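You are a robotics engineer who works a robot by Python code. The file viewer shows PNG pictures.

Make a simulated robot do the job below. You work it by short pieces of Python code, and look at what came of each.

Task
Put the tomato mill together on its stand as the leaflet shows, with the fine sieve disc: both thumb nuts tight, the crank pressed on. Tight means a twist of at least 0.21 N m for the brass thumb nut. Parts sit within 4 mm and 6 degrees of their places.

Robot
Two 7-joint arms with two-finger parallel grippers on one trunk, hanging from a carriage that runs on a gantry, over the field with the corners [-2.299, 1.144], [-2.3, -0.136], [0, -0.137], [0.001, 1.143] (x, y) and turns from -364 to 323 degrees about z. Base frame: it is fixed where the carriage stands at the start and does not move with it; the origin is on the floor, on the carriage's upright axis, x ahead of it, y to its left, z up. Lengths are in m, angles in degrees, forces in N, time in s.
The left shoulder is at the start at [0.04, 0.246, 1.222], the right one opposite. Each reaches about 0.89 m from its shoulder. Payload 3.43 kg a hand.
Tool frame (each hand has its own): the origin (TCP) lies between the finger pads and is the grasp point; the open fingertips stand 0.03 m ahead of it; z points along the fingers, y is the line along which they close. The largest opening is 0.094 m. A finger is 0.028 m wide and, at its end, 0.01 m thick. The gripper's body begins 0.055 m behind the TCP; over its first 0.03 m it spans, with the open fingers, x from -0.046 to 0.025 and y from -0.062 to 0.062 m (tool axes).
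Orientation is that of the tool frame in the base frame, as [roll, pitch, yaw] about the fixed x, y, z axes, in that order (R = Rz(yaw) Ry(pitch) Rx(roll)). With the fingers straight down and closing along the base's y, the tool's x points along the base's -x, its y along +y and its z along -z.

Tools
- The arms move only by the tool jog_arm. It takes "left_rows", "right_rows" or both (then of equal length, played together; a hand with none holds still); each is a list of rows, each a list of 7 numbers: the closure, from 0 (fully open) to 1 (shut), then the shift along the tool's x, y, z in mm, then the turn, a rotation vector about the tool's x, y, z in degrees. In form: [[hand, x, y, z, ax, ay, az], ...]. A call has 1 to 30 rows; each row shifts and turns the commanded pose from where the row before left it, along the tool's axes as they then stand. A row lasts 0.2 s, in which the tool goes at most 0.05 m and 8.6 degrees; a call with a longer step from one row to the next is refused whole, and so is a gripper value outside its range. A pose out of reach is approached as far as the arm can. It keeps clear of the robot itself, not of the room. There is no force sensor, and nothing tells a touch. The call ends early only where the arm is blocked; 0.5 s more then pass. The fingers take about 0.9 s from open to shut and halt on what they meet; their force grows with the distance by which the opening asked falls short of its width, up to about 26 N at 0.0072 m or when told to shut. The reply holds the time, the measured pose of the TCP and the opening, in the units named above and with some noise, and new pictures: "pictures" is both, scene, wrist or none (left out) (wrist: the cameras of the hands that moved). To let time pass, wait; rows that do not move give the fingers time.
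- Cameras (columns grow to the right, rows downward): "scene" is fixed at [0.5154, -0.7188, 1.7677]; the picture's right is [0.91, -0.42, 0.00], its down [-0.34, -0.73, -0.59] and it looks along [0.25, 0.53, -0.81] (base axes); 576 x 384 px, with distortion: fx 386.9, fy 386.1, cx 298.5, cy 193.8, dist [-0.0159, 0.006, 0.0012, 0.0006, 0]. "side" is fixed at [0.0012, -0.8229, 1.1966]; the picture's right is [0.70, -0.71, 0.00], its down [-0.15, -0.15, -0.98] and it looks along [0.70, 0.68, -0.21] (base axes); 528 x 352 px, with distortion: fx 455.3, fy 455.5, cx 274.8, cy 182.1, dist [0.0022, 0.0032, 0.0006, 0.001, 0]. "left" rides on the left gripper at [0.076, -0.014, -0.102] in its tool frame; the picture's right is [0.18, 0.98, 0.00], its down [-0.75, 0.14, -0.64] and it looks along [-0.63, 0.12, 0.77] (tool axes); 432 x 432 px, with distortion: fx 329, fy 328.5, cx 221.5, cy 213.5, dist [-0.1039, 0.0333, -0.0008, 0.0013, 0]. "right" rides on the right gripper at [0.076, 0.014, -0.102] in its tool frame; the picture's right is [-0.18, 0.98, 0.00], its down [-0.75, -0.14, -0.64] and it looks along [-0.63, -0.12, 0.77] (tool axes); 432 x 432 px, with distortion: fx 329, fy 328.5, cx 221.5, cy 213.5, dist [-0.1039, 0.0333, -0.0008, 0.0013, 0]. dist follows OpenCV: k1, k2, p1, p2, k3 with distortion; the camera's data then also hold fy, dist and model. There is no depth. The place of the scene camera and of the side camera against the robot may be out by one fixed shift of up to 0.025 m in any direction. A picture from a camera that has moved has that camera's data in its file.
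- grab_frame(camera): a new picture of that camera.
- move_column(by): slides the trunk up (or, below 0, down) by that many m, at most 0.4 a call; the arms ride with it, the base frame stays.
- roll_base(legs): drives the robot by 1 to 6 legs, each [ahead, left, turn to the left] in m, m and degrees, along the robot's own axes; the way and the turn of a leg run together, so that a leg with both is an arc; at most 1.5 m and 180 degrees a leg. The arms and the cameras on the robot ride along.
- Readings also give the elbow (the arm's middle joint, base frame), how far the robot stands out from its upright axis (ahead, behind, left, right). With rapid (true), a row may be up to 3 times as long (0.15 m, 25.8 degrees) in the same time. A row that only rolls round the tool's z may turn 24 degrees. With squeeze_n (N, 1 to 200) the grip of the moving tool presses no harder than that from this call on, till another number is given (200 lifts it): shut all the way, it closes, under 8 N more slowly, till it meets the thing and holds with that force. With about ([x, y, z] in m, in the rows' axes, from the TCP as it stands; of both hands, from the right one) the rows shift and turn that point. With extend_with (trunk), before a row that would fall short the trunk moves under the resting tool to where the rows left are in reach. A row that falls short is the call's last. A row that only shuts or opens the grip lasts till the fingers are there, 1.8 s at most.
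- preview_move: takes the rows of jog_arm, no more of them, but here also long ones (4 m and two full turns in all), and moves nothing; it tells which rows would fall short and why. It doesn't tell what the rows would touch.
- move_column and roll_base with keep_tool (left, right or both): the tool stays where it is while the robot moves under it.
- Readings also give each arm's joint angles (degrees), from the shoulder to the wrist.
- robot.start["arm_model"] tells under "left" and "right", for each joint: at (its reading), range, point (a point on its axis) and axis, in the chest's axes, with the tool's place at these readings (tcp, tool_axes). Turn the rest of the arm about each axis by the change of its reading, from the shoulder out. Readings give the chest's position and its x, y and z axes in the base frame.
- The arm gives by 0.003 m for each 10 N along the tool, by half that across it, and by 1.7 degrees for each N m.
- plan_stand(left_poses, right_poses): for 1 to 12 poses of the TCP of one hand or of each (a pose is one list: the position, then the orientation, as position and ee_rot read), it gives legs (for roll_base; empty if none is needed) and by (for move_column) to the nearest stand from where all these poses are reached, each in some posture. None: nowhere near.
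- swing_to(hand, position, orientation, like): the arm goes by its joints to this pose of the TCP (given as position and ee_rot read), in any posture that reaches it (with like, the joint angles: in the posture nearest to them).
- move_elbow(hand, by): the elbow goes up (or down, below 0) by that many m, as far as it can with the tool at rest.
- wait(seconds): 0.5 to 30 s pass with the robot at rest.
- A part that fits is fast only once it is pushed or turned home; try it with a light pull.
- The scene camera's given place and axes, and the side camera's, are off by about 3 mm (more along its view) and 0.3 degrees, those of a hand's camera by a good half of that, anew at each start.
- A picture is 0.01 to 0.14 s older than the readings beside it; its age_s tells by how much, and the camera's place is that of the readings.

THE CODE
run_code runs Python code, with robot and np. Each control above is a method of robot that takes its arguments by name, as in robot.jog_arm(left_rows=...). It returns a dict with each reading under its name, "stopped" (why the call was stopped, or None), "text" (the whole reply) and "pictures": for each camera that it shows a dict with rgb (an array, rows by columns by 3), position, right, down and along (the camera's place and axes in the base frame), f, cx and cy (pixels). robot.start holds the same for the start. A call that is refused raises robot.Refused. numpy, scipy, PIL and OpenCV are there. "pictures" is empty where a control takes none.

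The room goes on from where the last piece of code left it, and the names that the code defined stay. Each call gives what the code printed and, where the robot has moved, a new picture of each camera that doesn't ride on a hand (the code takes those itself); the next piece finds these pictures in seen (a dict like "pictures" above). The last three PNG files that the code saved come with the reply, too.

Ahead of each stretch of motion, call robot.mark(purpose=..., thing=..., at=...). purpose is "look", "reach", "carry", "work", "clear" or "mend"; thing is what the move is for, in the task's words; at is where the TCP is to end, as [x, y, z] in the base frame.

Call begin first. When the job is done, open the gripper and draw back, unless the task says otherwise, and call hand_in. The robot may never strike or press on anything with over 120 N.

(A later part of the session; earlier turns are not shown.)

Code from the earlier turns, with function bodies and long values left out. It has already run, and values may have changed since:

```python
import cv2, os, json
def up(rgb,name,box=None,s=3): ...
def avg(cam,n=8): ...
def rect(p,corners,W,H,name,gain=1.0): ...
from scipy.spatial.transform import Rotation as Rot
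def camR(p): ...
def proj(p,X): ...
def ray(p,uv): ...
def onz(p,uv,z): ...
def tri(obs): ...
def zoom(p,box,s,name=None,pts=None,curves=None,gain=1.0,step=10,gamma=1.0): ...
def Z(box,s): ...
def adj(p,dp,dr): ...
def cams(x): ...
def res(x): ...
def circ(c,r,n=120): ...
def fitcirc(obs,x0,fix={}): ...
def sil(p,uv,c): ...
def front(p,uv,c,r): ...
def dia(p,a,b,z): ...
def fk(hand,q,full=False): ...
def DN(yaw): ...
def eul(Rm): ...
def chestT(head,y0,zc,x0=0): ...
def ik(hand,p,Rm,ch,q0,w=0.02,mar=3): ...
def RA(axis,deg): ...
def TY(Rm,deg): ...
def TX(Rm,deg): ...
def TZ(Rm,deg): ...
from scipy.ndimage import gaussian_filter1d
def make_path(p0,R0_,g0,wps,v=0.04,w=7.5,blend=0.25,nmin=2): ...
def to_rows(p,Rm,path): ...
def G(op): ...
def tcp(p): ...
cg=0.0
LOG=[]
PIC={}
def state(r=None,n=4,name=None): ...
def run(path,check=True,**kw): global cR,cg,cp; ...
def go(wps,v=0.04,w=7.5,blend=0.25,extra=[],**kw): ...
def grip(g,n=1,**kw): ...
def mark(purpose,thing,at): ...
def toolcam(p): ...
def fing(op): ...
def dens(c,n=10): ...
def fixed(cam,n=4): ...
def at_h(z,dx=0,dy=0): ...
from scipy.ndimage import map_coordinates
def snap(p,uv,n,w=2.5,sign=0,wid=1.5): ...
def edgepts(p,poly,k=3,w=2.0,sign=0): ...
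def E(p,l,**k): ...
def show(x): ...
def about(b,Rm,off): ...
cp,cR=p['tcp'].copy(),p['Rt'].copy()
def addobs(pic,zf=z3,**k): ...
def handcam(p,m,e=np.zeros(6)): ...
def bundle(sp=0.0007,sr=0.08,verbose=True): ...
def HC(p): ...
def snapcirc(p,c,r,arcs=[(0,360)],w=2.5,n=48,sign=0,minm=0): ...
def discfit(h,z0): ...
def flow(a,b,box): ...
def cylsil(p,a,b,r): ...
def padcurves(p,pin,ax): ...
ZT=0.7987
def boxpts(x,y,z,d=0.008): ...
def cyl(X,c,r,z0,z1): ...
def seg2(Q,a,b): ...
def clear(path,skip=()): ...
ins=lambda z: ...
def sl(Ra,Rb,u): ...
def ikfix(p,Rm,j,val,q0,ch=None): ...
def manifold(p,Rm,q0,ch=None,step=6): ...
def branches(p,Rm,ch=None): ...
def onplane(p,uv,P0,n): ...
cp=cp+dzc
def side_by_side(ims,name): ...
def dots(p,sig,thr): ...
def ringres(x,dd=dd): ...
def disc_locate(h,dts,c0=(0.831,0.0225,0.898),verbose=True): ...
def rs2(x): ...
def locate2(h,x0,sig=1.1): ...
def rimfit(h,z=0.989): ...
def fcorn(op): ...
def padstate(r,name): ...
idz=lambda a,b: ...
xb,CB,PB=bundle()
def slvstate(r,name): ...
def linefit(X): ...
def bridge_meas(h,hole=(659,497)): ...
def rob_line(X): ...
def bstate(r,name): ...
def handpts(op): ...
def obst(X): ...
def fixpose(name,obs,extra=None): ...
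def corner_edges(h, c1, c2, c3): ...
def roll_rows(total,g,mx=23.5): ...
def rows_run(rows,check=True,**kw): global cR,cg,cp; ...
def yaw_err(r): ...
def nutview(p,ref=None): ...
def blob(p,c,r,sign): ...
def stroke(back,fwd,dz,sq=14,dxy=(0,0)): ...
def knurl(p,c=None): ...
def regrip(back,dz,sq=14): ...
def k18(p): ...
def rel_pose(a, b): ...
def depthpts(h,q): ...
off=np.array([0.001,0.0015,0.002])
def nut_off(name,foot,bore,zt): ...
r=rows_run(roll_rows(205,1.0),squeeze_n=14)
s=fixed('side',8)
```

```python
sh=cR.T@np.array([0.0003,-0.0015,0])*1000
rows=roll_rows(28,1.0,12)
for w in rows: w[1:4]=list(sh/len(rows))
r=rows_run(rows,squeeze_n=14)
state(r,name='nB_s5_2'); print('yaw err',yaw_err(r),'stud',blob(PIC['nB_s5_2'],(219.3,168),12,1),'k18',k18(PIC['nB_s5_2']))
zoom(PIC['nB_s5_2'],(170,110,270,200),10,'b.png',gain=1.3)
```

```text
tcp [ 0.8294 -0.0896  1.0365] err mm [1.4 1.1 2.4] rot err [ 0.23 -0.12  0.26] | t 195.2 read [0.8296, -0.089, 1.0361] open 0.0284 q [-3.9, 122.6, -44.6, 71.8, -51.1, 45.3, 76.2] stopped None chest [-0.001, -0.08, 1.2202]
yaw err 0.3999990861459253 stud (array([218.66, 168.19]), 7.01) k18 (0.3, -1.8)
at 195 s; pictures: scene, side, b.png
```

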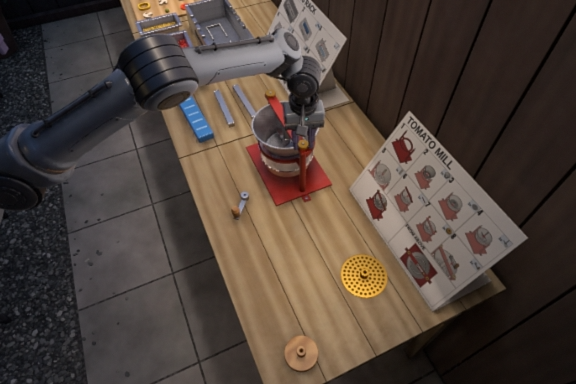

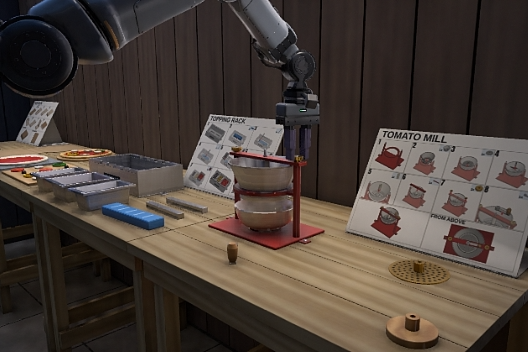

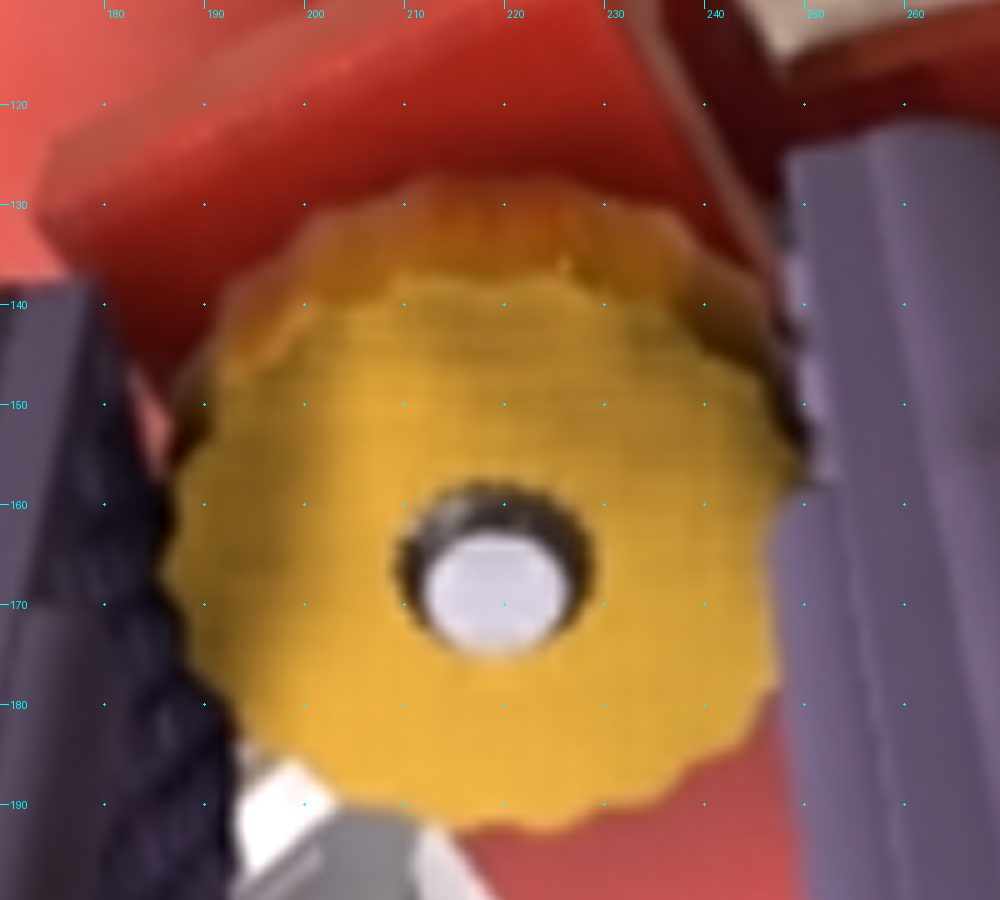

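```python
r=rows_run([[1,0,0,0,0,0,0]]+roll_rows(30,1.0,10),squeeze_n=20)
state(r,name='nB_s5_3',n=6); print('yaw err',yaw_err(r),'stud',blob(PIC['nB_s5_3'],(219.3,168),12,1),'k18',k18(PIC['nB_s5_3']))
zoom(PIC['nB_s5_3'],(170,110,270,200),10,'b.png',gain=1.3)
for n in ['nA_s5_0','nA_s5_1','nA_s5_2','nA_s5_3','nA_s5_4','nA_free','nB_s5_0','nB_s5_1','nB_s5_2','nB_s5_3']:
    h=HC(PIC[n]); az=np.degrees(np.arctan2(h['Rt'][1,0],h['Rt'][0,0]))
    try: k=k18(PIC[n])
    except Exception as e: k=(0,0)
    print(n,round(az,2),k,'world phase',round((az-k[1])%20,1),PIC[n].get('open'))
```

```text
tcp [ 0.8313 -0.0894  1.0366] err mm [3.4 1.3 2.5] rot err [-0.1   0.19  0.6 ] | t 196.6 read [0.8301, -0.0888, 1.0361] open 0.0288 q [-2.0, 119.4, -40.7, 68.8, -59.6, 42.3, 100.0] stopped None chest [-0.001, -0.0789, 1.2226]
yaw err 0.7999997969204886 stud (array([218.87, 168.02]), 6.61) k18 (0.26, -1.8)
nA_s5_0 140.06 (0.33, -6.8) world phase 6.9 0.0279
nA_s5_1 30.01 (0.34, 8.5) world phase 1.5 0.0275
nA_s5_2 -69.79 (0.33, 5.8) world phase 4.4 0.0274
nA_s5_3 -99.5 (0.36, 9.6) world phase 10.9 0.0291
nA_s5_4 -135.23 (0.36, -2.6) world phase 7.4 0.0278
nA_free -135.78 (0.21, -4.4) world phase 8.6 0.0457
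nB_s5_0 125.09 (0.34, 2.2) world phase 2.9 0.029
nB_s5_1 -79.48 (0.33, 7.4) world phase 13.1 0.0283
nB_s5_2 -107.74 (0.3, -1.8) world phase 14.1 0.0284
nB_s5_3 -137.4 (0.26, -1.8) world phase 4.4 0.0288
at 197 s; pictures: scene, side, b.png
```

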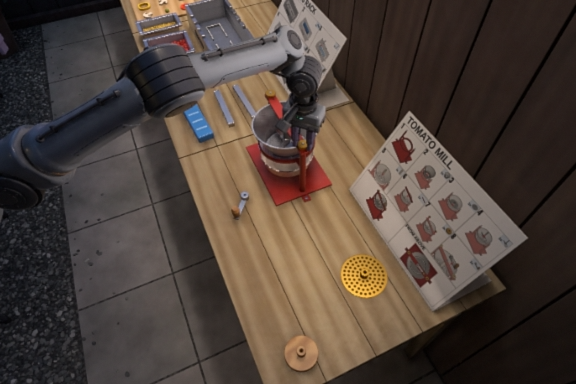

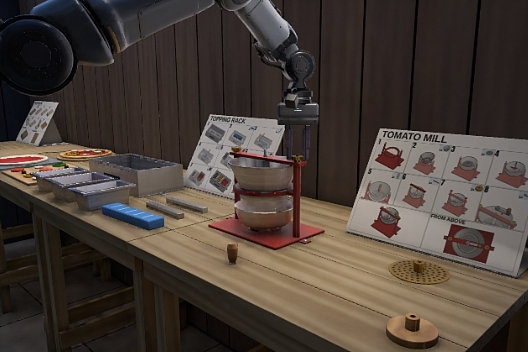

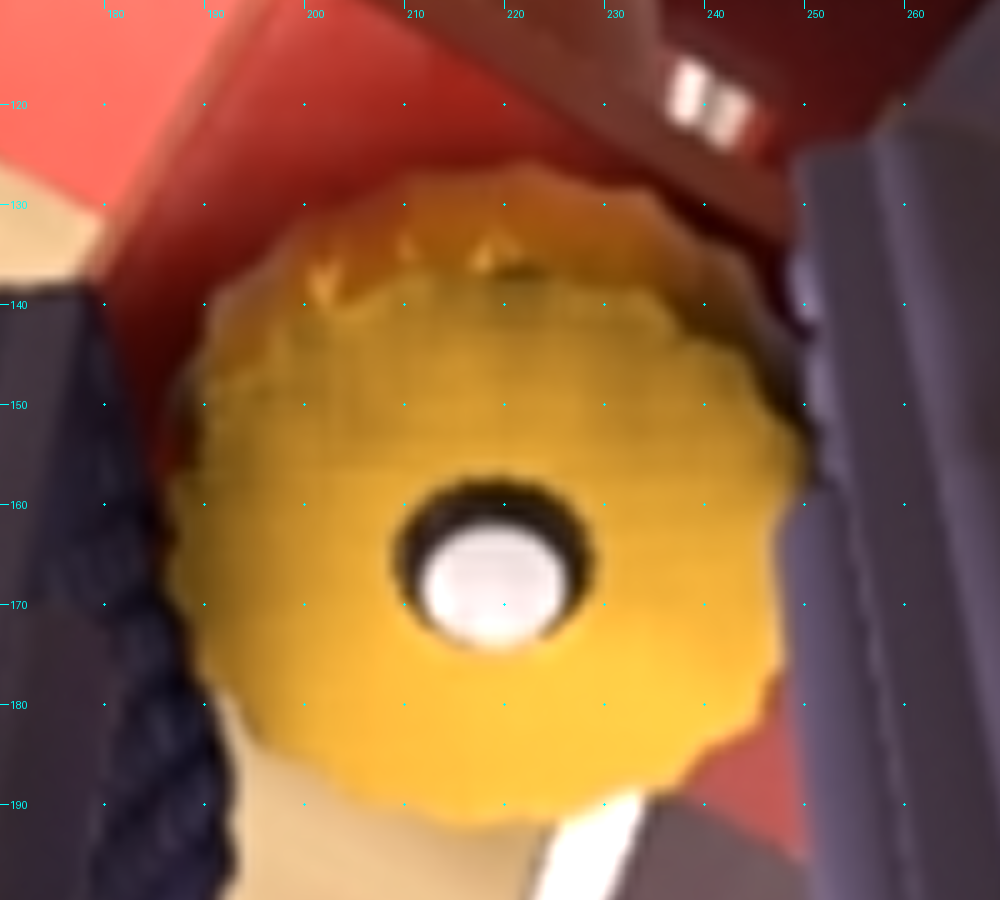

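```python
r=rows_run(roll_rows(10,1.0,5),squeeze_n=20)
state(r,name='nB_s5_4',n=6); print('yaw err',yaw_err(r),'stud',blob(PIC['nB_s5_4'],(219.3,168),12,1),'k18',k18(PIC['nB_s5_4']))
zoom(PIC['nB_s5_4'],(170,110,270,200),10,'b.png',gain=1.3)
n='nB_s5_4'; h=HC(PIC[n]); az=np.degrees(np.arctan2(h['Rt'][1,0],h['Rt'][0,0])); k=k18(PIC[n]); print(n,round(az,2),k,'world phase',round((az-k[1])%20,1),PIC[n].get('open'))
```

```text
tcp [ 0.8277 -0.0906  1.0364] err mm [-0.3  0.1  2.3] rot err [-0.15 -0.01  0.53] | t 197.4 read [0.8298, -0.0888, 1.0361] open 0.0294 q [0.1, 118.2, -39.8, 68.4, -62.9, 40.1, 108.1] stopped None chest [-0.0012, -0.0787, 1.2226]
yaw err 0.40026078399524484 stud (array([219.65, 170.51]), 6.45) k18 (0.24, 6.0)
nB_s5_4 -147.47 (0.24, 6.0) world phase 6.5 0.0294
at 197 s; pictures: scene, side, b.png
```

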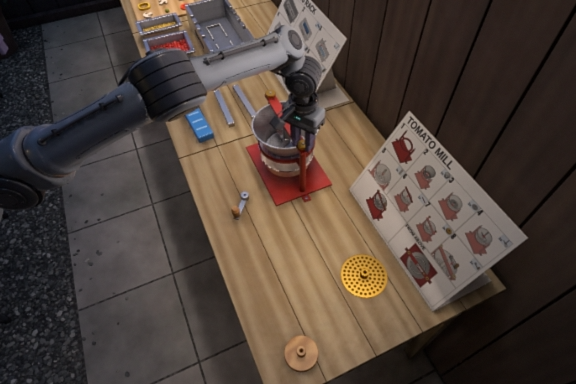

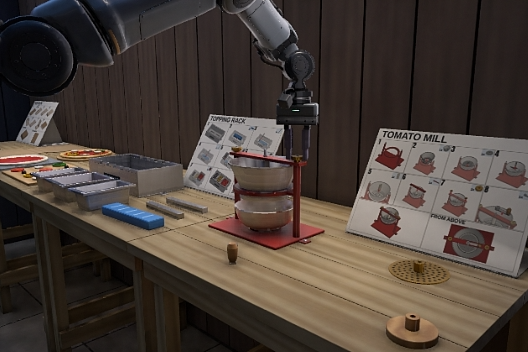

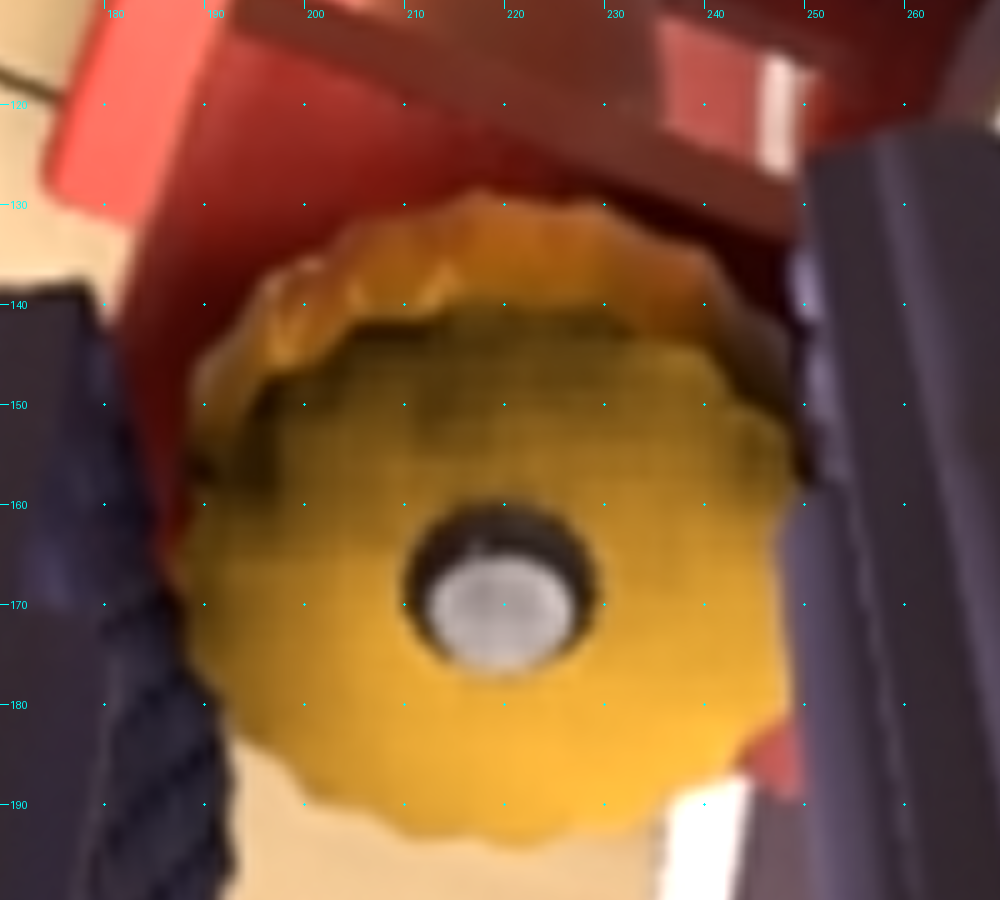

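```python
pa=state(None,n=8,name='nB_loaded')
mark('clear','thumb nut',list(cp+off))
r=rows_run([[G(0.046),0,0,0,0,0,0]],squeeze_n=200)
pb=state(r,name='nB_free',n=8); print('yaw err',yaw_err(r),k18(pb))
from scipy.optimize import least_squares
def springback(pa,pb):
    q0,q1=rel_pose(pa,pb); h=HC(pa); X=depthpts(h,q0)
    c=h['tcp']
    def f(x):
        Rr=Rot.from_rotvec(x[:3]).as_matrix()
        Y=(X-c-x[3:])@Rr+c
        return (proj(h,Y)-q1).ravel()
    s_=least_squares(f,np.zeros(6),loss='soft_l1',f_scale=0.15)
    return np.degrees(s_.x[:3]).round(3),(s_.x[3:]*1000).round(2),len(q0),np.median(np.abs(s_.fun)).round(3)
print('B',springback(pa,pb))
print('A',springback(PIC['nA_s5_4'],PIC['nA_free']))
zoom(pb,(150,100,290,220),7,'b.png',gain=1.3)
```

```text
tcp [ 0.8277 -0.0906  1.0364] err mm [-0.3  0.1  2.3] rot err [-0.15 -0.01  0.53]
tcp [ 0.8277 -0.0906  1.0364] err mm [-0.3  0.1  2.3] rot err [-0.15 -0.    0.49] | t 198.1 read [0.8298, -0.0888, 1.0361] open 0.0461 q [0.1, 118.2, -39.8, 68.4, -62.9, 40.1, 108.2] stopped None chest [-0.0012, -0.0788, 1.2226]
yaw err 0.40026078399524484 (0.25, 6.1)
B (array([ 0.046,  0.008, -0.264]), array([ 0.09, -0.12, -0.06]), 150, np.float64(0.032))
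A (array([ 0.096, -0.034, -0.464]), array([-0.03,  0.28,  0.97]), 70, np.float64(0.191))
at 198 s; pictures: scene, side, b.png
```

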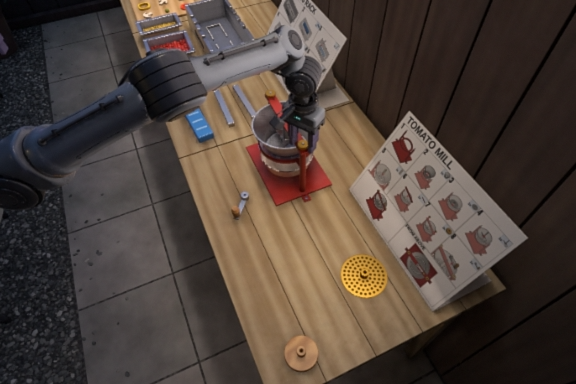

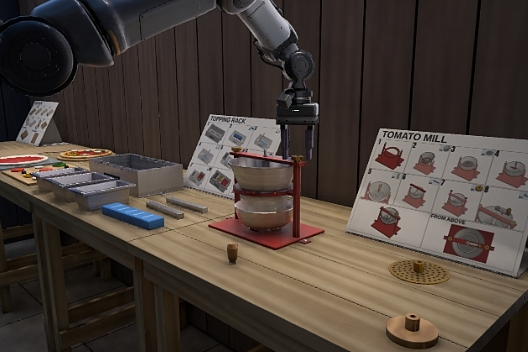

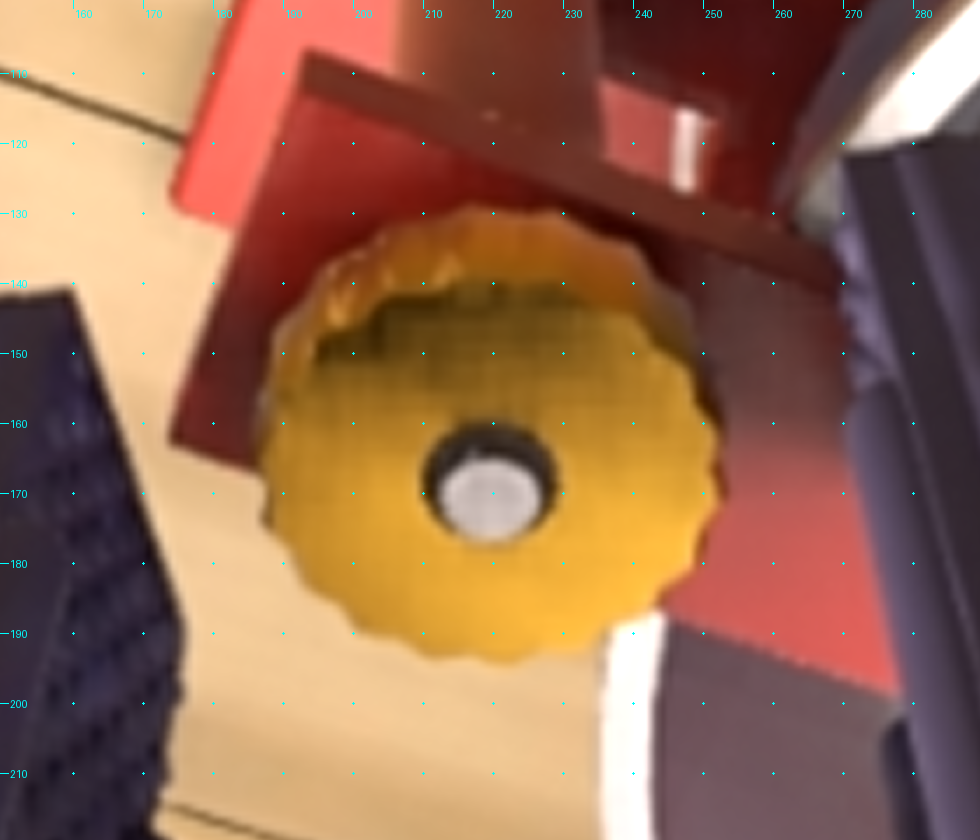

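```python
def match_pose(pa,pb,dyaw):
    # pa reference; pb rotated by about dyaw (deg about base z) round the TCP
    h=HC(pa); c=h['tcp']
    A=pa['f32'].mean(2).astype(np.float32); B=pb['f32'].mean(2).astype(np.float32)
    m=np.zeros(A.shape,np.uint8); m[5:112,5:-5]=255; m[5:235,5:100]=255; m[5:215,350:-5]=255
    q0=cv2.goodFeaturesToTrack(A,200,0.01,6,mask=m)[:,0]
    X=depthpts(h,q0); 
    # keep table points far from the stand only, plus bridge/hopper handled robustly
    x=np.r_[0,0,np.radians(dyaw),0,0,0]
    def pr(x,X):
        Rr=Rot.from_rotvec(x[:3]).as_matrix(); return proj(h,(X-c-x[3:])@Rr+c)
    for it in range(3):
        # warp B into A by the table plane
        uu,vv=np.meshgrid(np.arange(0,432,8.),np.arange(0,432,8.)); 
        T=np.array([np.ravel(onz(h,(u,v),ZT)) for u,v in zip(uu.ravel(),vv.ravel())]); w=pr(x,T).reshape(54,54,2)
        U,V=np.meshgrid(np.arange(432)/8,np.arange(432)/8)
        mx=map_coordinates(w[...,0],[V,U],order=3,mode='nearest').astype(np.float32); my=map_coordinates(w[...,1],[V,U],order=3,mode='nearest').astype(np.float32)
        Bw=cv2.remap(B,mx,my,cv2.INTER_CUBIC); Bw*=np.median(A[m>0]/(Bw[m>0]+1e-3))
        q1,st,er=cv2.calcOpticalFlowPyrLK(np.clip(A,0,255).astype(np.uint8),np.clip(Bw,0,255).astype(np.uint8),q0[:,None].astype(np.float32),None,winSize=(15,15))
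        q1=q1[:,0]; qb=np.c_[map_coordinates(mx,[q1[:,1],q1[:,0]],order=1),map_coordinates(my,[q1[:,1],q1[:,0]],order=1)]
        k=(st.ravel()==1)&(qb>8).all(1)&(qb<424).all(1)
        s_=least_squares(lambda x:(pr(x,X[k])-qb[k]).ravel(),x,loss='cauchy',f_scale=0.15); x=s_.x
    return np.degrees(x[:3]).round(3),(x[3:]*1000).round(2),k.sum(),np.median(np.abs(s_.fun)).round(3)
print(match_pose(PIC['nB_free'],PIC['nB_loaded'],0))
print(match_pose(PIC['nB_free'],PIC['nB_s5_3'],10.3))
for l in LOG[-4:]: print(l[0],l[1],np.degrees(np.arctan2(l[3][1,0],l[3][0,0])).round(2))
```

```text
(array([-0.038, -0.012,  0.268]), array([-0.1 ,  0.08,  0.07]), np.int64(181), np.float64(0.037))
(array([-0.79 , -0.295, 10.024]), array([-1.54,  3.83,  1.76]), np.int64(158), np.float64(3.631))
[0.8296, -0.089, 1.0361] [-180.0, 0.3, -107.6] -107.74
[0.8301, -0.0888, 1.0361] [180.0, -0.1, -137.2] -137.4
[0.8298, -0.0888, 1.0361] [-179.7, -0.1, -147.6] -147.47
[0.8298, -0.0888, 1.0361] [-179.7, -0.1, -147.6] -147.51
at 198 s; pictures: none, as the robot has not moved
```

```python
zoom(PIC['nB_free'],(0,0,432,300),2,'a.png',step=50)
zoom(PIC['nB_s5_3'],(0,0,432,300),2,'b.png',step=50)
```

```text
at 198 s; pictures: a.png, b.png
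```

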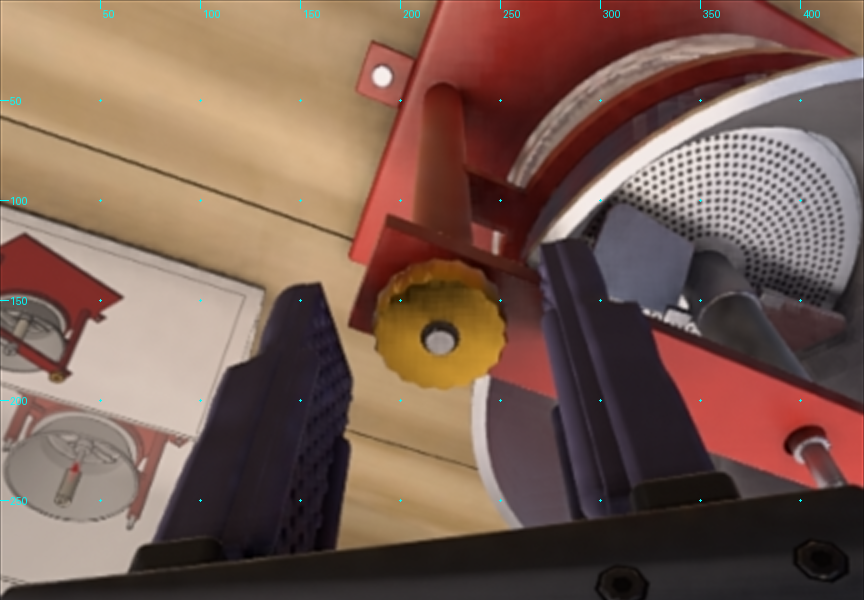

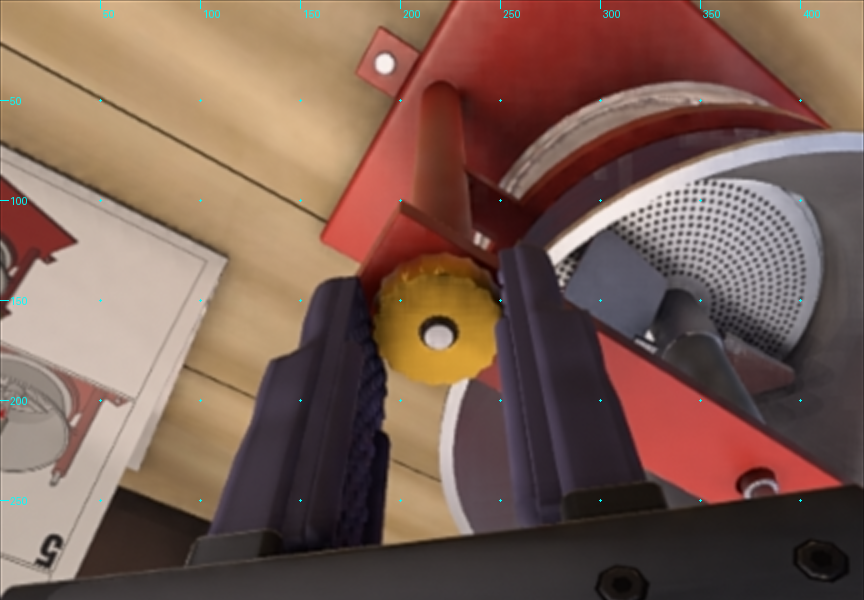

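```python
def seam(p,a,b):
    h=HC(p); g=p['f32'].mean(2); P=[]
    for u in np.arange(a[0],b[0],3):
        v0=a[1]+(b[1]-a[1])*(u-a[0])/(b[0]-a[0]); vs=np.arange(v0-4,v0+4,0.05)
        pr_=gaussian_filter1d(map_coordinates(g,[vs,np.full_like(vs,u)],order=3),14)
        P.append(np.ravel(onz(h,(u,vs[np.argmin(pr_)]),ZT))[:2])
    P=np.array(P); co=np.polyfit(P[:,1],P[:,0],1); return np.degrees(np.arctan(co[0])).round(3),(np.std(np.polyval(co,P[:,1])-P[:,0])*1000).round(2)
print('free',seam(PIC['nB_free'],(4,59.5),(170,117)))
print('loaded end',seam(PIC['nB_loaded'],(4,59.5),(170,117)))
print('s5_3',seam(PIC['nB_s5_3'],(4,24),(158,107)))
```

```text
free (np.float64(-0.043), np.float64(0.06))
loaded end (np.float64(0.211), np.float64(0.06))
s5_3 (np.float64(0.079), np.float64(0.06))
at 198 s; pictures: none, as the robot has not moved
```

```python
mark('work','thumb nut',list(cp+off))
go_=G(0.042)
r=rows_run(roll_rows(-24,go_,16)+[[1,0,0,0,0,0,0]]+roll_rows(8,1.0,4),squeeze_n=22)
pa=state(r,n=8,name='nB_loaded2'); print('yaw err',yaw_err(r),k18(pa))
n='nB_loaded2'; h=HC(PIC[n]); az=np.degrees(np.arctan2(h['Rt'][1,0],h['Rt'][0,0])); k=k18(PIC[n]); print(n,round(az,2),k,'world phase',round((az-k[1])%20,1),PIC[n].get('open'))
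```

```text
tcp [ 0.8302 -0.0887  1.0359] err mm [2.2 2.  1.8] rot err [-0.19  0.36  0.98] | t 200.8 read [0.8303, -0.0904, 1.0354] open 0.0284 q [-2.5, 119.6, -40.9, 68.9, -59.0, 42.8, 94.0] stopped None chest [-0.0013, -0.079, 1.2227]
yaw err 0.9998241978234815 (0.24, 1.5)
nB_loaded2 -131.02 (0.24, 1.5) world phase 7.5 0.0284
at 201 s; pictures: scene, side
```

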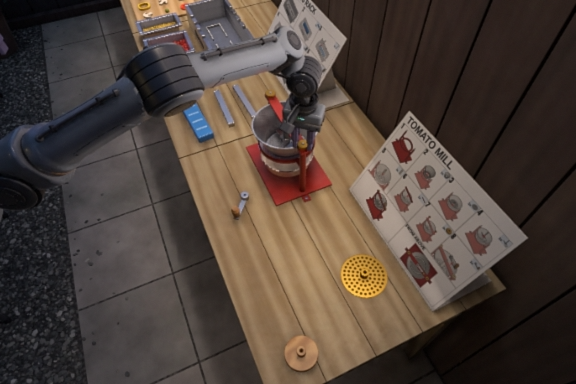

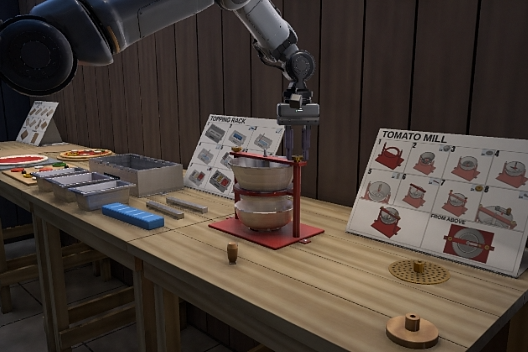

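```python
mark('clear','thumb nut',list(cp+off))
r=rows_run([[G(0.048),0,0,0,0,0,0]],squeeze_n=200)
pb=state(r,name='nB_free2',n=8); print('yaw err',yaw_err(r),k18(pb))
sb=springback(pa,pb); print('B',sb,'twist',abs(sb[0][2])/1.7)
print(PB)
```

```text
tcp [ 0.8298 -0.0908  1.0362] err mm [ 1.8 -0.1  2.1] rot err [-0.01  0.15  0.34] | t 201.5 read [0.8302, -0.0905, 1.0354] open 0.0484 q [-1.7, 119.5, -41.2, 69.1, -59.1, 42.4, 94.5] stopped None chest [-0.0012, -0.0789, 1.2226]
yaw err 0.29991258122869946 (0.2, 0.5)
B (array([ 0.225,  0.033, -0.551]), array([ 0.33, -0.14,  0.32]), 104, np.float64(0.285)) twist 0.32411764705882357
{'bhF': array([0.5612, 0.1621, 0.8071]), 'bhM': array([0.5643, 0.0497, 0.8071]), 'bhN': array([ 0.568 , -0.0621,  0.8071]), 'nutA': array([0.6815, 0.0868, 0.8133]), 'nutB': array([ 0.6795, -0.1502,  0.813 ]), 'crank': array([ 0.6639, -0.0386,  0.8168]), 'knob': array([ 0.6186, -0.0919,  0.8445]), 'sleeve': array([ 0.5761, -0.1649,  0.857 ]), 'pFF': array([0.7371, 0.1513, 0.8049]), 'pNF': array([ 0.7389, -0.1055,  0.8006]), 'studF': array([0.8307, 0.1346, 1.0143]), 'studN': array([ 0.8309, -0.0901,  1.0155]), 'x1': array([0.6523, 0.2033, 0.799 ]), 'x2': array([0.7857, 0.2032, 0.7987]), 'wood': array([ 0.6264, -0.5172,  0.831 ]), 'coarse': array([ 0.8609, -0.4087,  0.8219]), 'pin': array([ 0.7174, -0.4924,  0.8158]), 'tip': array([ 0.7559, -0.3819,  0.801 ]), 'e1': array([ 0.6529, -0.596 ,  0.7988]), 'e2': array([ 0.7852, -0.597 ,  0.7988]), 'fine': array([ 0.8734, -0.2342,  0.8244]), 'screwN': array([ 0.8305, -0.12  ,  0.8062]), 'screwF': array([0.8319, 0.1644, 0.8053]), 'postF': array([0.8315, 0.134 , 0.991 ]), 'postN': array([ 0.831 , -0.0903,  0.9911]), 'shoulder': array([0.8319, 0.0231, 1.0031]), 'hubtop': array([0.8318, 0.0231, 0.9311])}
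at 202 s; pictures: scene, side
```

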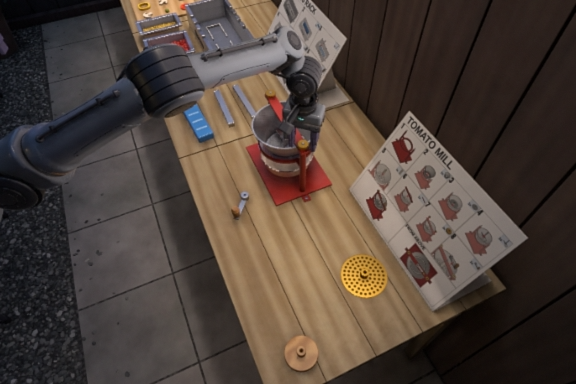

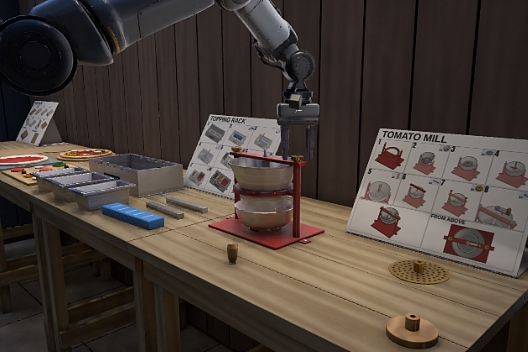

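```python
hub=PB['crank']; knob=PB['knob']
c=[]
for n,p in PIC.items():
    try: h=HC(p)
    except Exception as e: continue
    X=np.array([hub,knob]); d=(X-h['position'])@h['along']
    if (d<0.03).any(): continue
    q=proj(h,X)
    ray=(X-h['position']); ang=np.degrees(np.arccos(d/np.linalg.norm(ray,axis=1)))
    if (q>15).all() and (q[:,0]<417).all() and (q[:,1]<260).all() and (ang<50).all(): c.append(n); print(n,q.round(0).tolist(),d.round(3),h['position'].round(3))
s=fixed('side',10); q=proj(s,np.array([hub,knob])); print(q)
zoom(s,(215,235,250,272),22,'a.png',gain=1.5)
s2=fixed('scene',10); q=proj(s2,np.array([hub,knob])); print(q)
zoom(s2,(222,184,262,226),20,'b.png',gain=1.3)
```

```text
hop_lift [[254.0, 225.0], [275.0, 215.0]] [0.495 0.425] [ 0.507 -0.375  1.148]
hop_done [[304.0, 92.0], [376.0, 83.0]] [0.356 0.309] [ 0.754 -0.15   1.18 ]
turn2 [[308.0, 87.0], [381.0, 77.0]] [0.35  0.304] [ 0.754 -0.141  1.18 ]
slv_hover [[289.0, 158.0], [332.0, 191.0]] [0.449 0.45 ] [0.908 0.009 1.209]
slv_h2 [[288.0, 164.0], [332.0, 198.0]] [0.435 0.437] [0.907 0.006 1.191]
slv_h3 [[291.0, 169.0], [337.0, 203.0]] [0.425 0.426] [0.906 0.008 1.179]
slv_h4 [[292.0, 173.0], [338.0, 208.0]] [0.417 0.418] [0.906 0.007 1.169]
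slv_set [[302.0, 204.0], [354.0, 243.0]] [0.366 0.367] [0.905 0.009 1.103]
slv_free [[301.0, 207.0], [354.0, 246.0]] [0.366 0.368] [0.908 0.007 1.101]
br_hover [[88.0, 133.0], [65.0, 190.0]] [0.37  0.388] [0.844 0.1   1.159]
br_h2 [[85.0, 137.0], [63.0, 195.0]] [0.362 0.38 ] [0.846 0.097 1.149]
br_h3 [[83.0, 139.0], [60.0, 198.0]] [0.356 0.374] [0.846 0.097 1.142]
br_set [[78.0, 148.0], [55.0, 209.0]] [0.341 0.359] [0.845 0.097 1.122]
br_free [[75.0, 148.0], [52.0, 209.0]] [0.339 0.357] [0.846 0.096 1.121]
nB_pre [[45.0, 185.0], [143.0, 259.0]] [0.195 0.196] [ 0.755 -0.165  0.977]
[[232.0465 243.816 ]
 [231.7347 242.8355]]
[[244.2052 194.1424]
 [234.5863 207.7165]]
at 202 s; pictures: a.png, b.png
```

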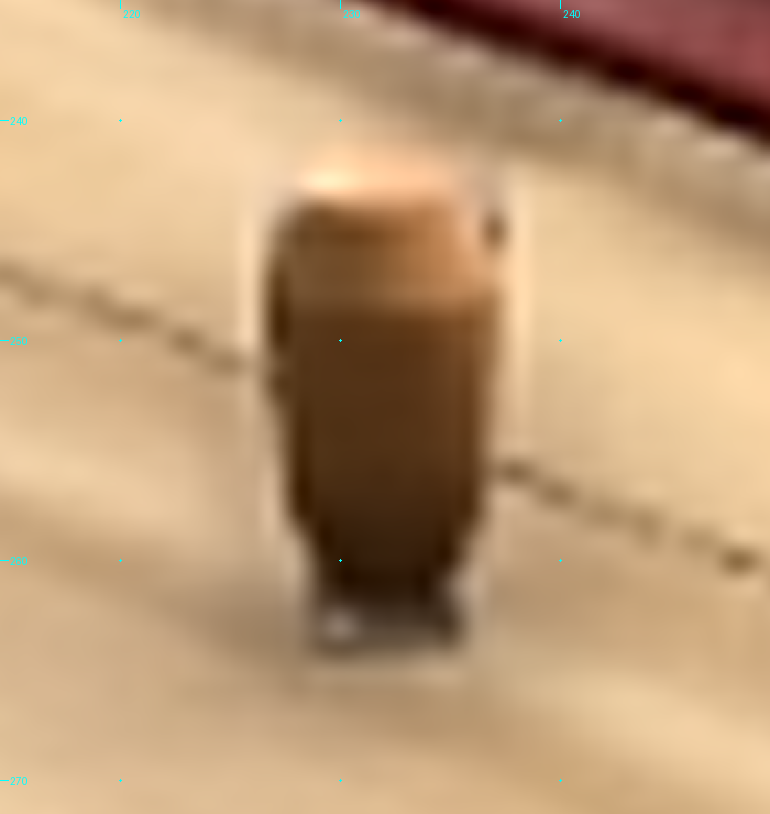

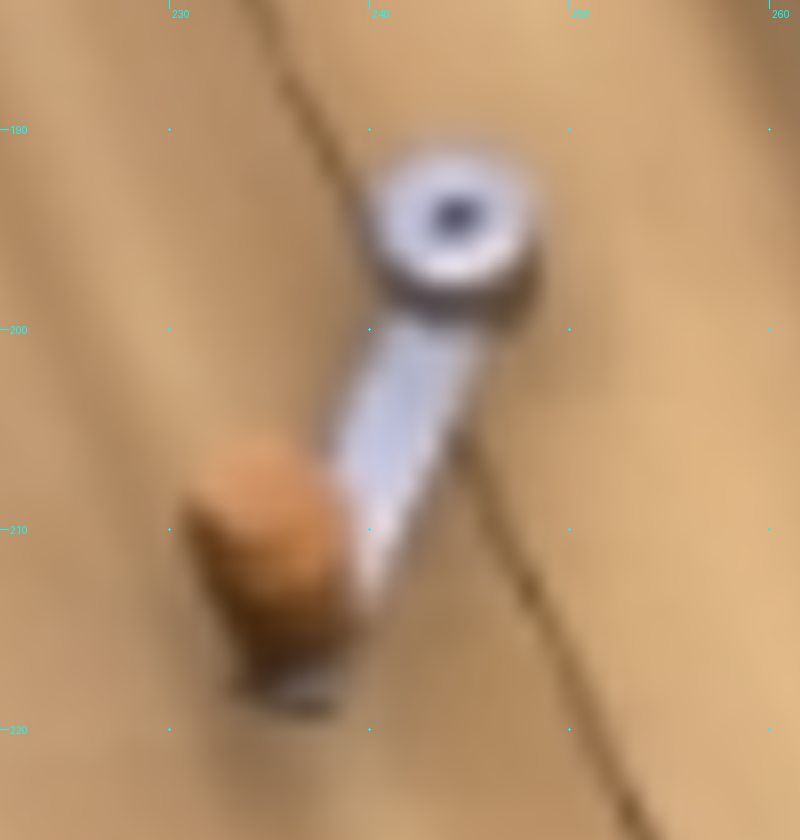

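```python
zoom(PIC['nB_pre'],(10,140,180,290),6,'a.png',gain=1.2)
zoom(PIC['nB_s5_1'],(355,30,432,130),10,'b.png',gain=1.2)
```

```text
at 202 s; pictures: a.png, b.png
```

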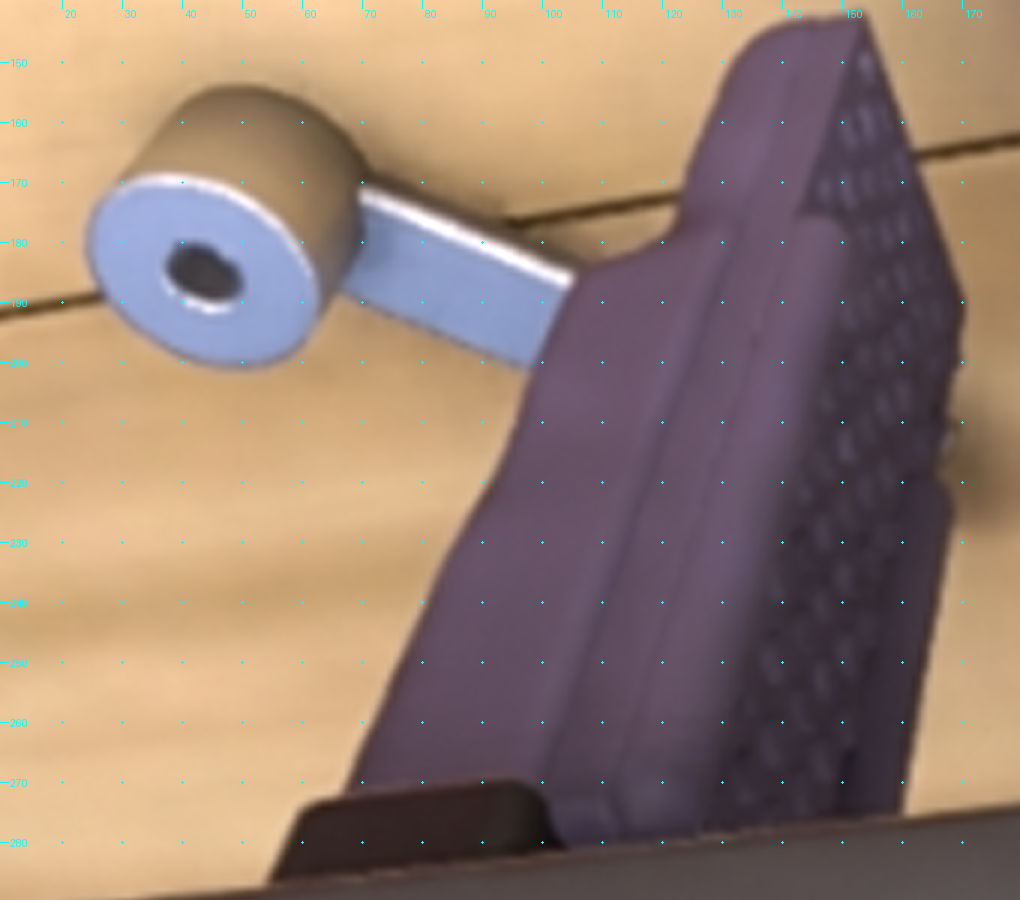

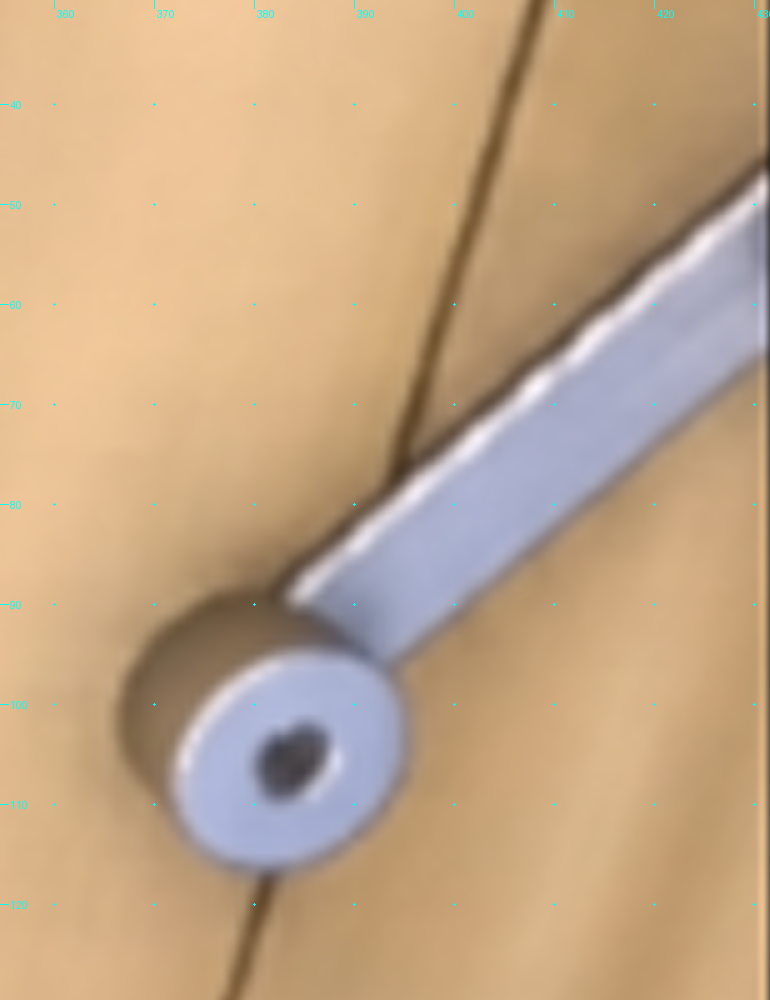

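```python
Rc=DN(-130.5); gc=G(0.050)
hubp=np.array([0.6639,-0.0386,0.872])-off
wps=[(cp+[0,0,0.032],cR,gc,0.025),(np.array([0.74,-0.085,1.062]),Rc,gc),(np.array([0.668,-0.05,0.99]),Rc,gc),(hubp,Rc,gc)]
path=make_path(cp,cR,cg,wps,v=0.04,w=7.5,blend=0.45)
for p_,R_,g_ in path: print(p_.round(4),round(g_,2))
clear(path)
clear([(np.array([0.6639,-0.0386,0.832]),Rc,gc)])
print(robot.preview_move(right_rows=to_rows(cp,cR,path))['text'][:400])
```

```text
[ 0.8277 -0.0907  1.0397] 0.49
[ 0.8243 -0.0905  1.0546] 0.47
[ 0.8037 -0.0891  1.0637] 0.47
[ 0.7694 -0.0866  1.0626] 0.47
[ 0.7368 -0.081   1.0532] 0.47
[ 0.7104 -0.0705  1.0322] 0.47
[ 0.6866 -0.059   1.0073] 0.47
[ 0.6707 -0.0504  0.9782] 0.47
[ 0.6661 -0.0462  0.9432] 0.47
[ 0.6645 -0.0431  0.9066] 0.47
[ 0.6633 -0.0409  0.8792] 0.47
[ 0.6629 -0.0401  0.87  ] 0.47
{('fing', 'hopper'): (0.0197, 0), ('fing', 'postN'): (0.0178, 2), ('fing', 'bridge'): (0.0107, 0)}
{('fing', 'table'): (0.0033, 0)}
every row is in reach
at 202 s; pictures: scene, side
```

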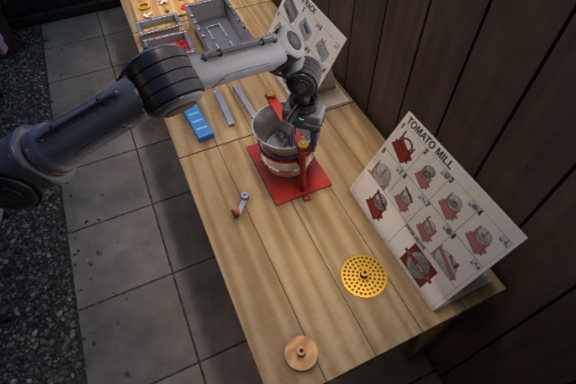

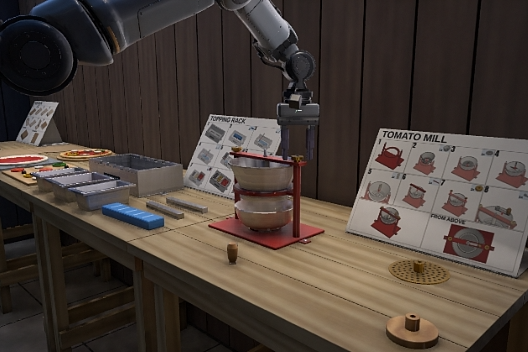

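```python
wps=[(cp+[0,0,0.038],cR,gc,0.022),(np.array([0.74,-0.085,1.062]),Rc,gc),(np.array([0.668,-0.05,0.99]),Rc,gc),(hubp,Rc,gc)]
path=make_path(cp,cR,cg,wps,v=0.04,w=7.5,blend=0.4)
clear(path)
mark('reach','crank',[0.6639,-0.0386,0.832])
r=run(path)
p=state(r,name='cr_pre',n=6); h=HC(p)
print(proj(h,np.array([hub,knob])))
zoom(p,(120,0,320,220),5,'a.png',gain=1.1)
```

```text
{('fing', 'hopper'): (0.0193, 0), ('fing', 'postN'): (0.0189, 0), ('fing', 'bridge'): (0.0103, 0)}
tcp [ 0.6633 -0.0385  0.8712] err mm [0.4 1.6 1.2] rot err [ 0.21  0.21 -0.02] | t 204.3 read [0.6645, -0.0389, 0.87] open 0.0503 q [22.0, 111.3, -61.0, 107.0, -48.9, 9.0, 118.3] stopped None chest [-0.0018, -0.0786, 1.2203]
[[218.333  134.5056]
 [177.403  -17.1587]]
at 204 s; pictures: scene, side, a.png
```

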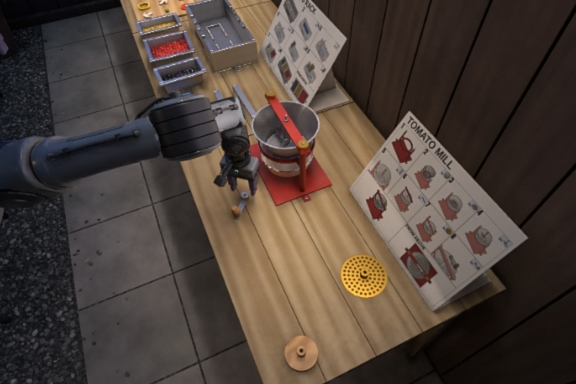

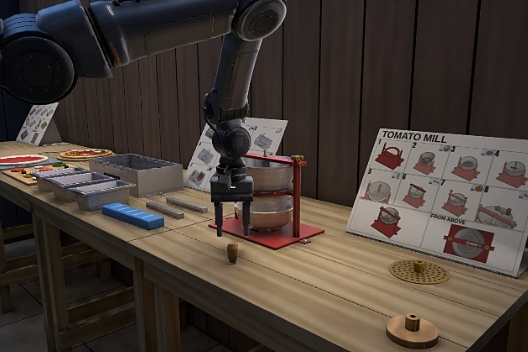

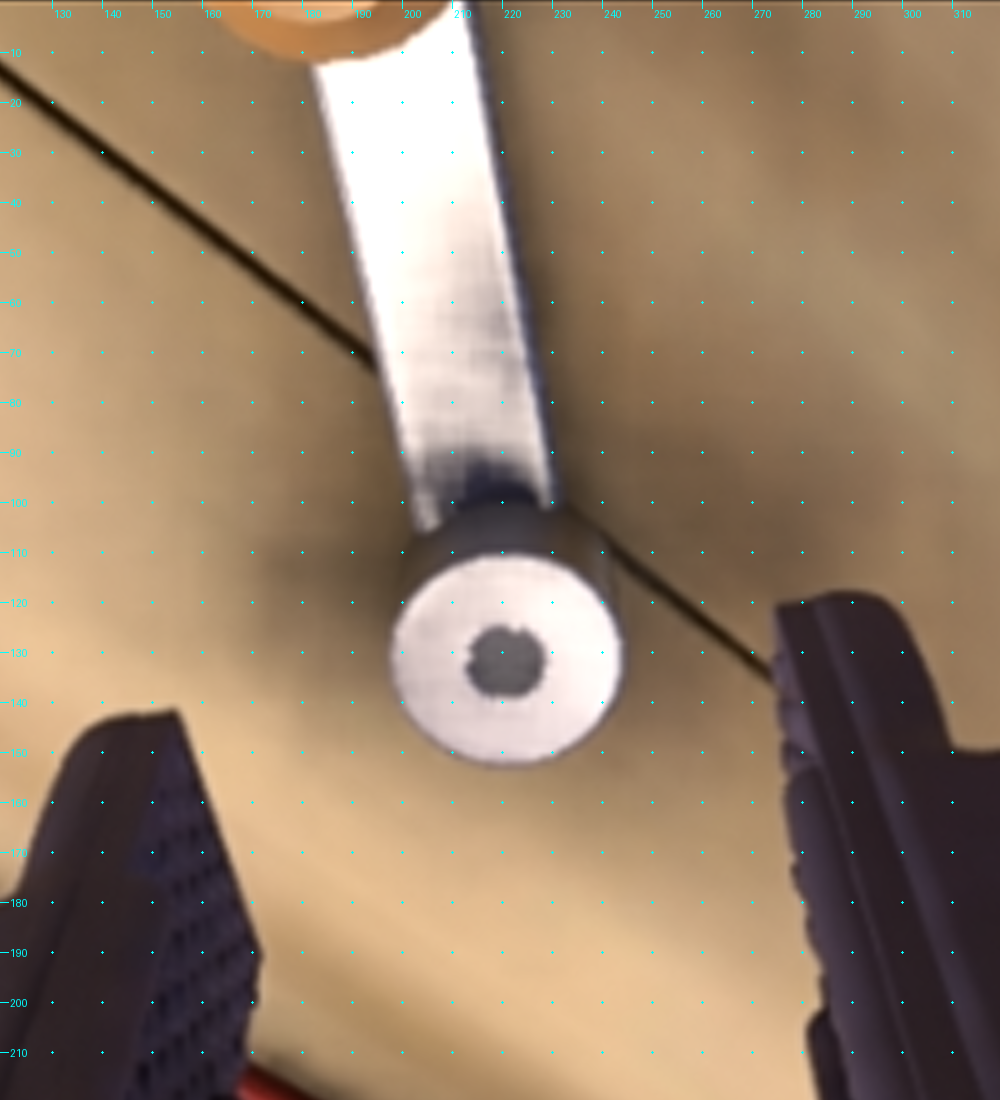

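```python
zoom(p,(195,105,247,157),18,'a.png',gain=1.0)
zc=0.8168
c=np.ravel(onz(h,(220.9,131.9),zc)); print('hub',c.round(4),'in tool',(h['Rt'].T@(c-h['tcp'])*1000).round(1))
print('dia',np.linalg.norm(onz(h,(197.6,131.5),zc)-onz(h,(244.2,131.5),zc)),np.linalg.norm(onz(h,(220.8,110.6),zc)-onz(h,(221,153),zc)),'bore',np.linalg.norm(onz(h,(212.8,131.9),zc)-onz(h,(228.8,131.9),zc)))
for a,b in (((182,14),(202.3,102)),((213.8,10),(230.5,98))):
    A=np.ravel(onz(h,a,0.804)); B=np.ravel(onz(h,b,0.804)); d=A-B; print(np.degrees(np.arctan2(d[1],d[0])))
```

```text
Traceback (most recent call last):
  File "code113", line 3, in <module>
    c=np.ravel(onz(h,(220.9,131.9),zc)); print('hub',c.round(4),'in tool',(h['Rt'].T@(c-h['tcp'])*1000).round(1))
               ~~~^^^^^^^^^^^^^^^^^^^^
  File "code3", line 26, in onz
    d=ray(p,uv); return p['position']+d*(z-p['position'][2])/d[2]
TypeError: 'numpy.ndarray' object is not callable
at 204 s; pictures: a.png
```

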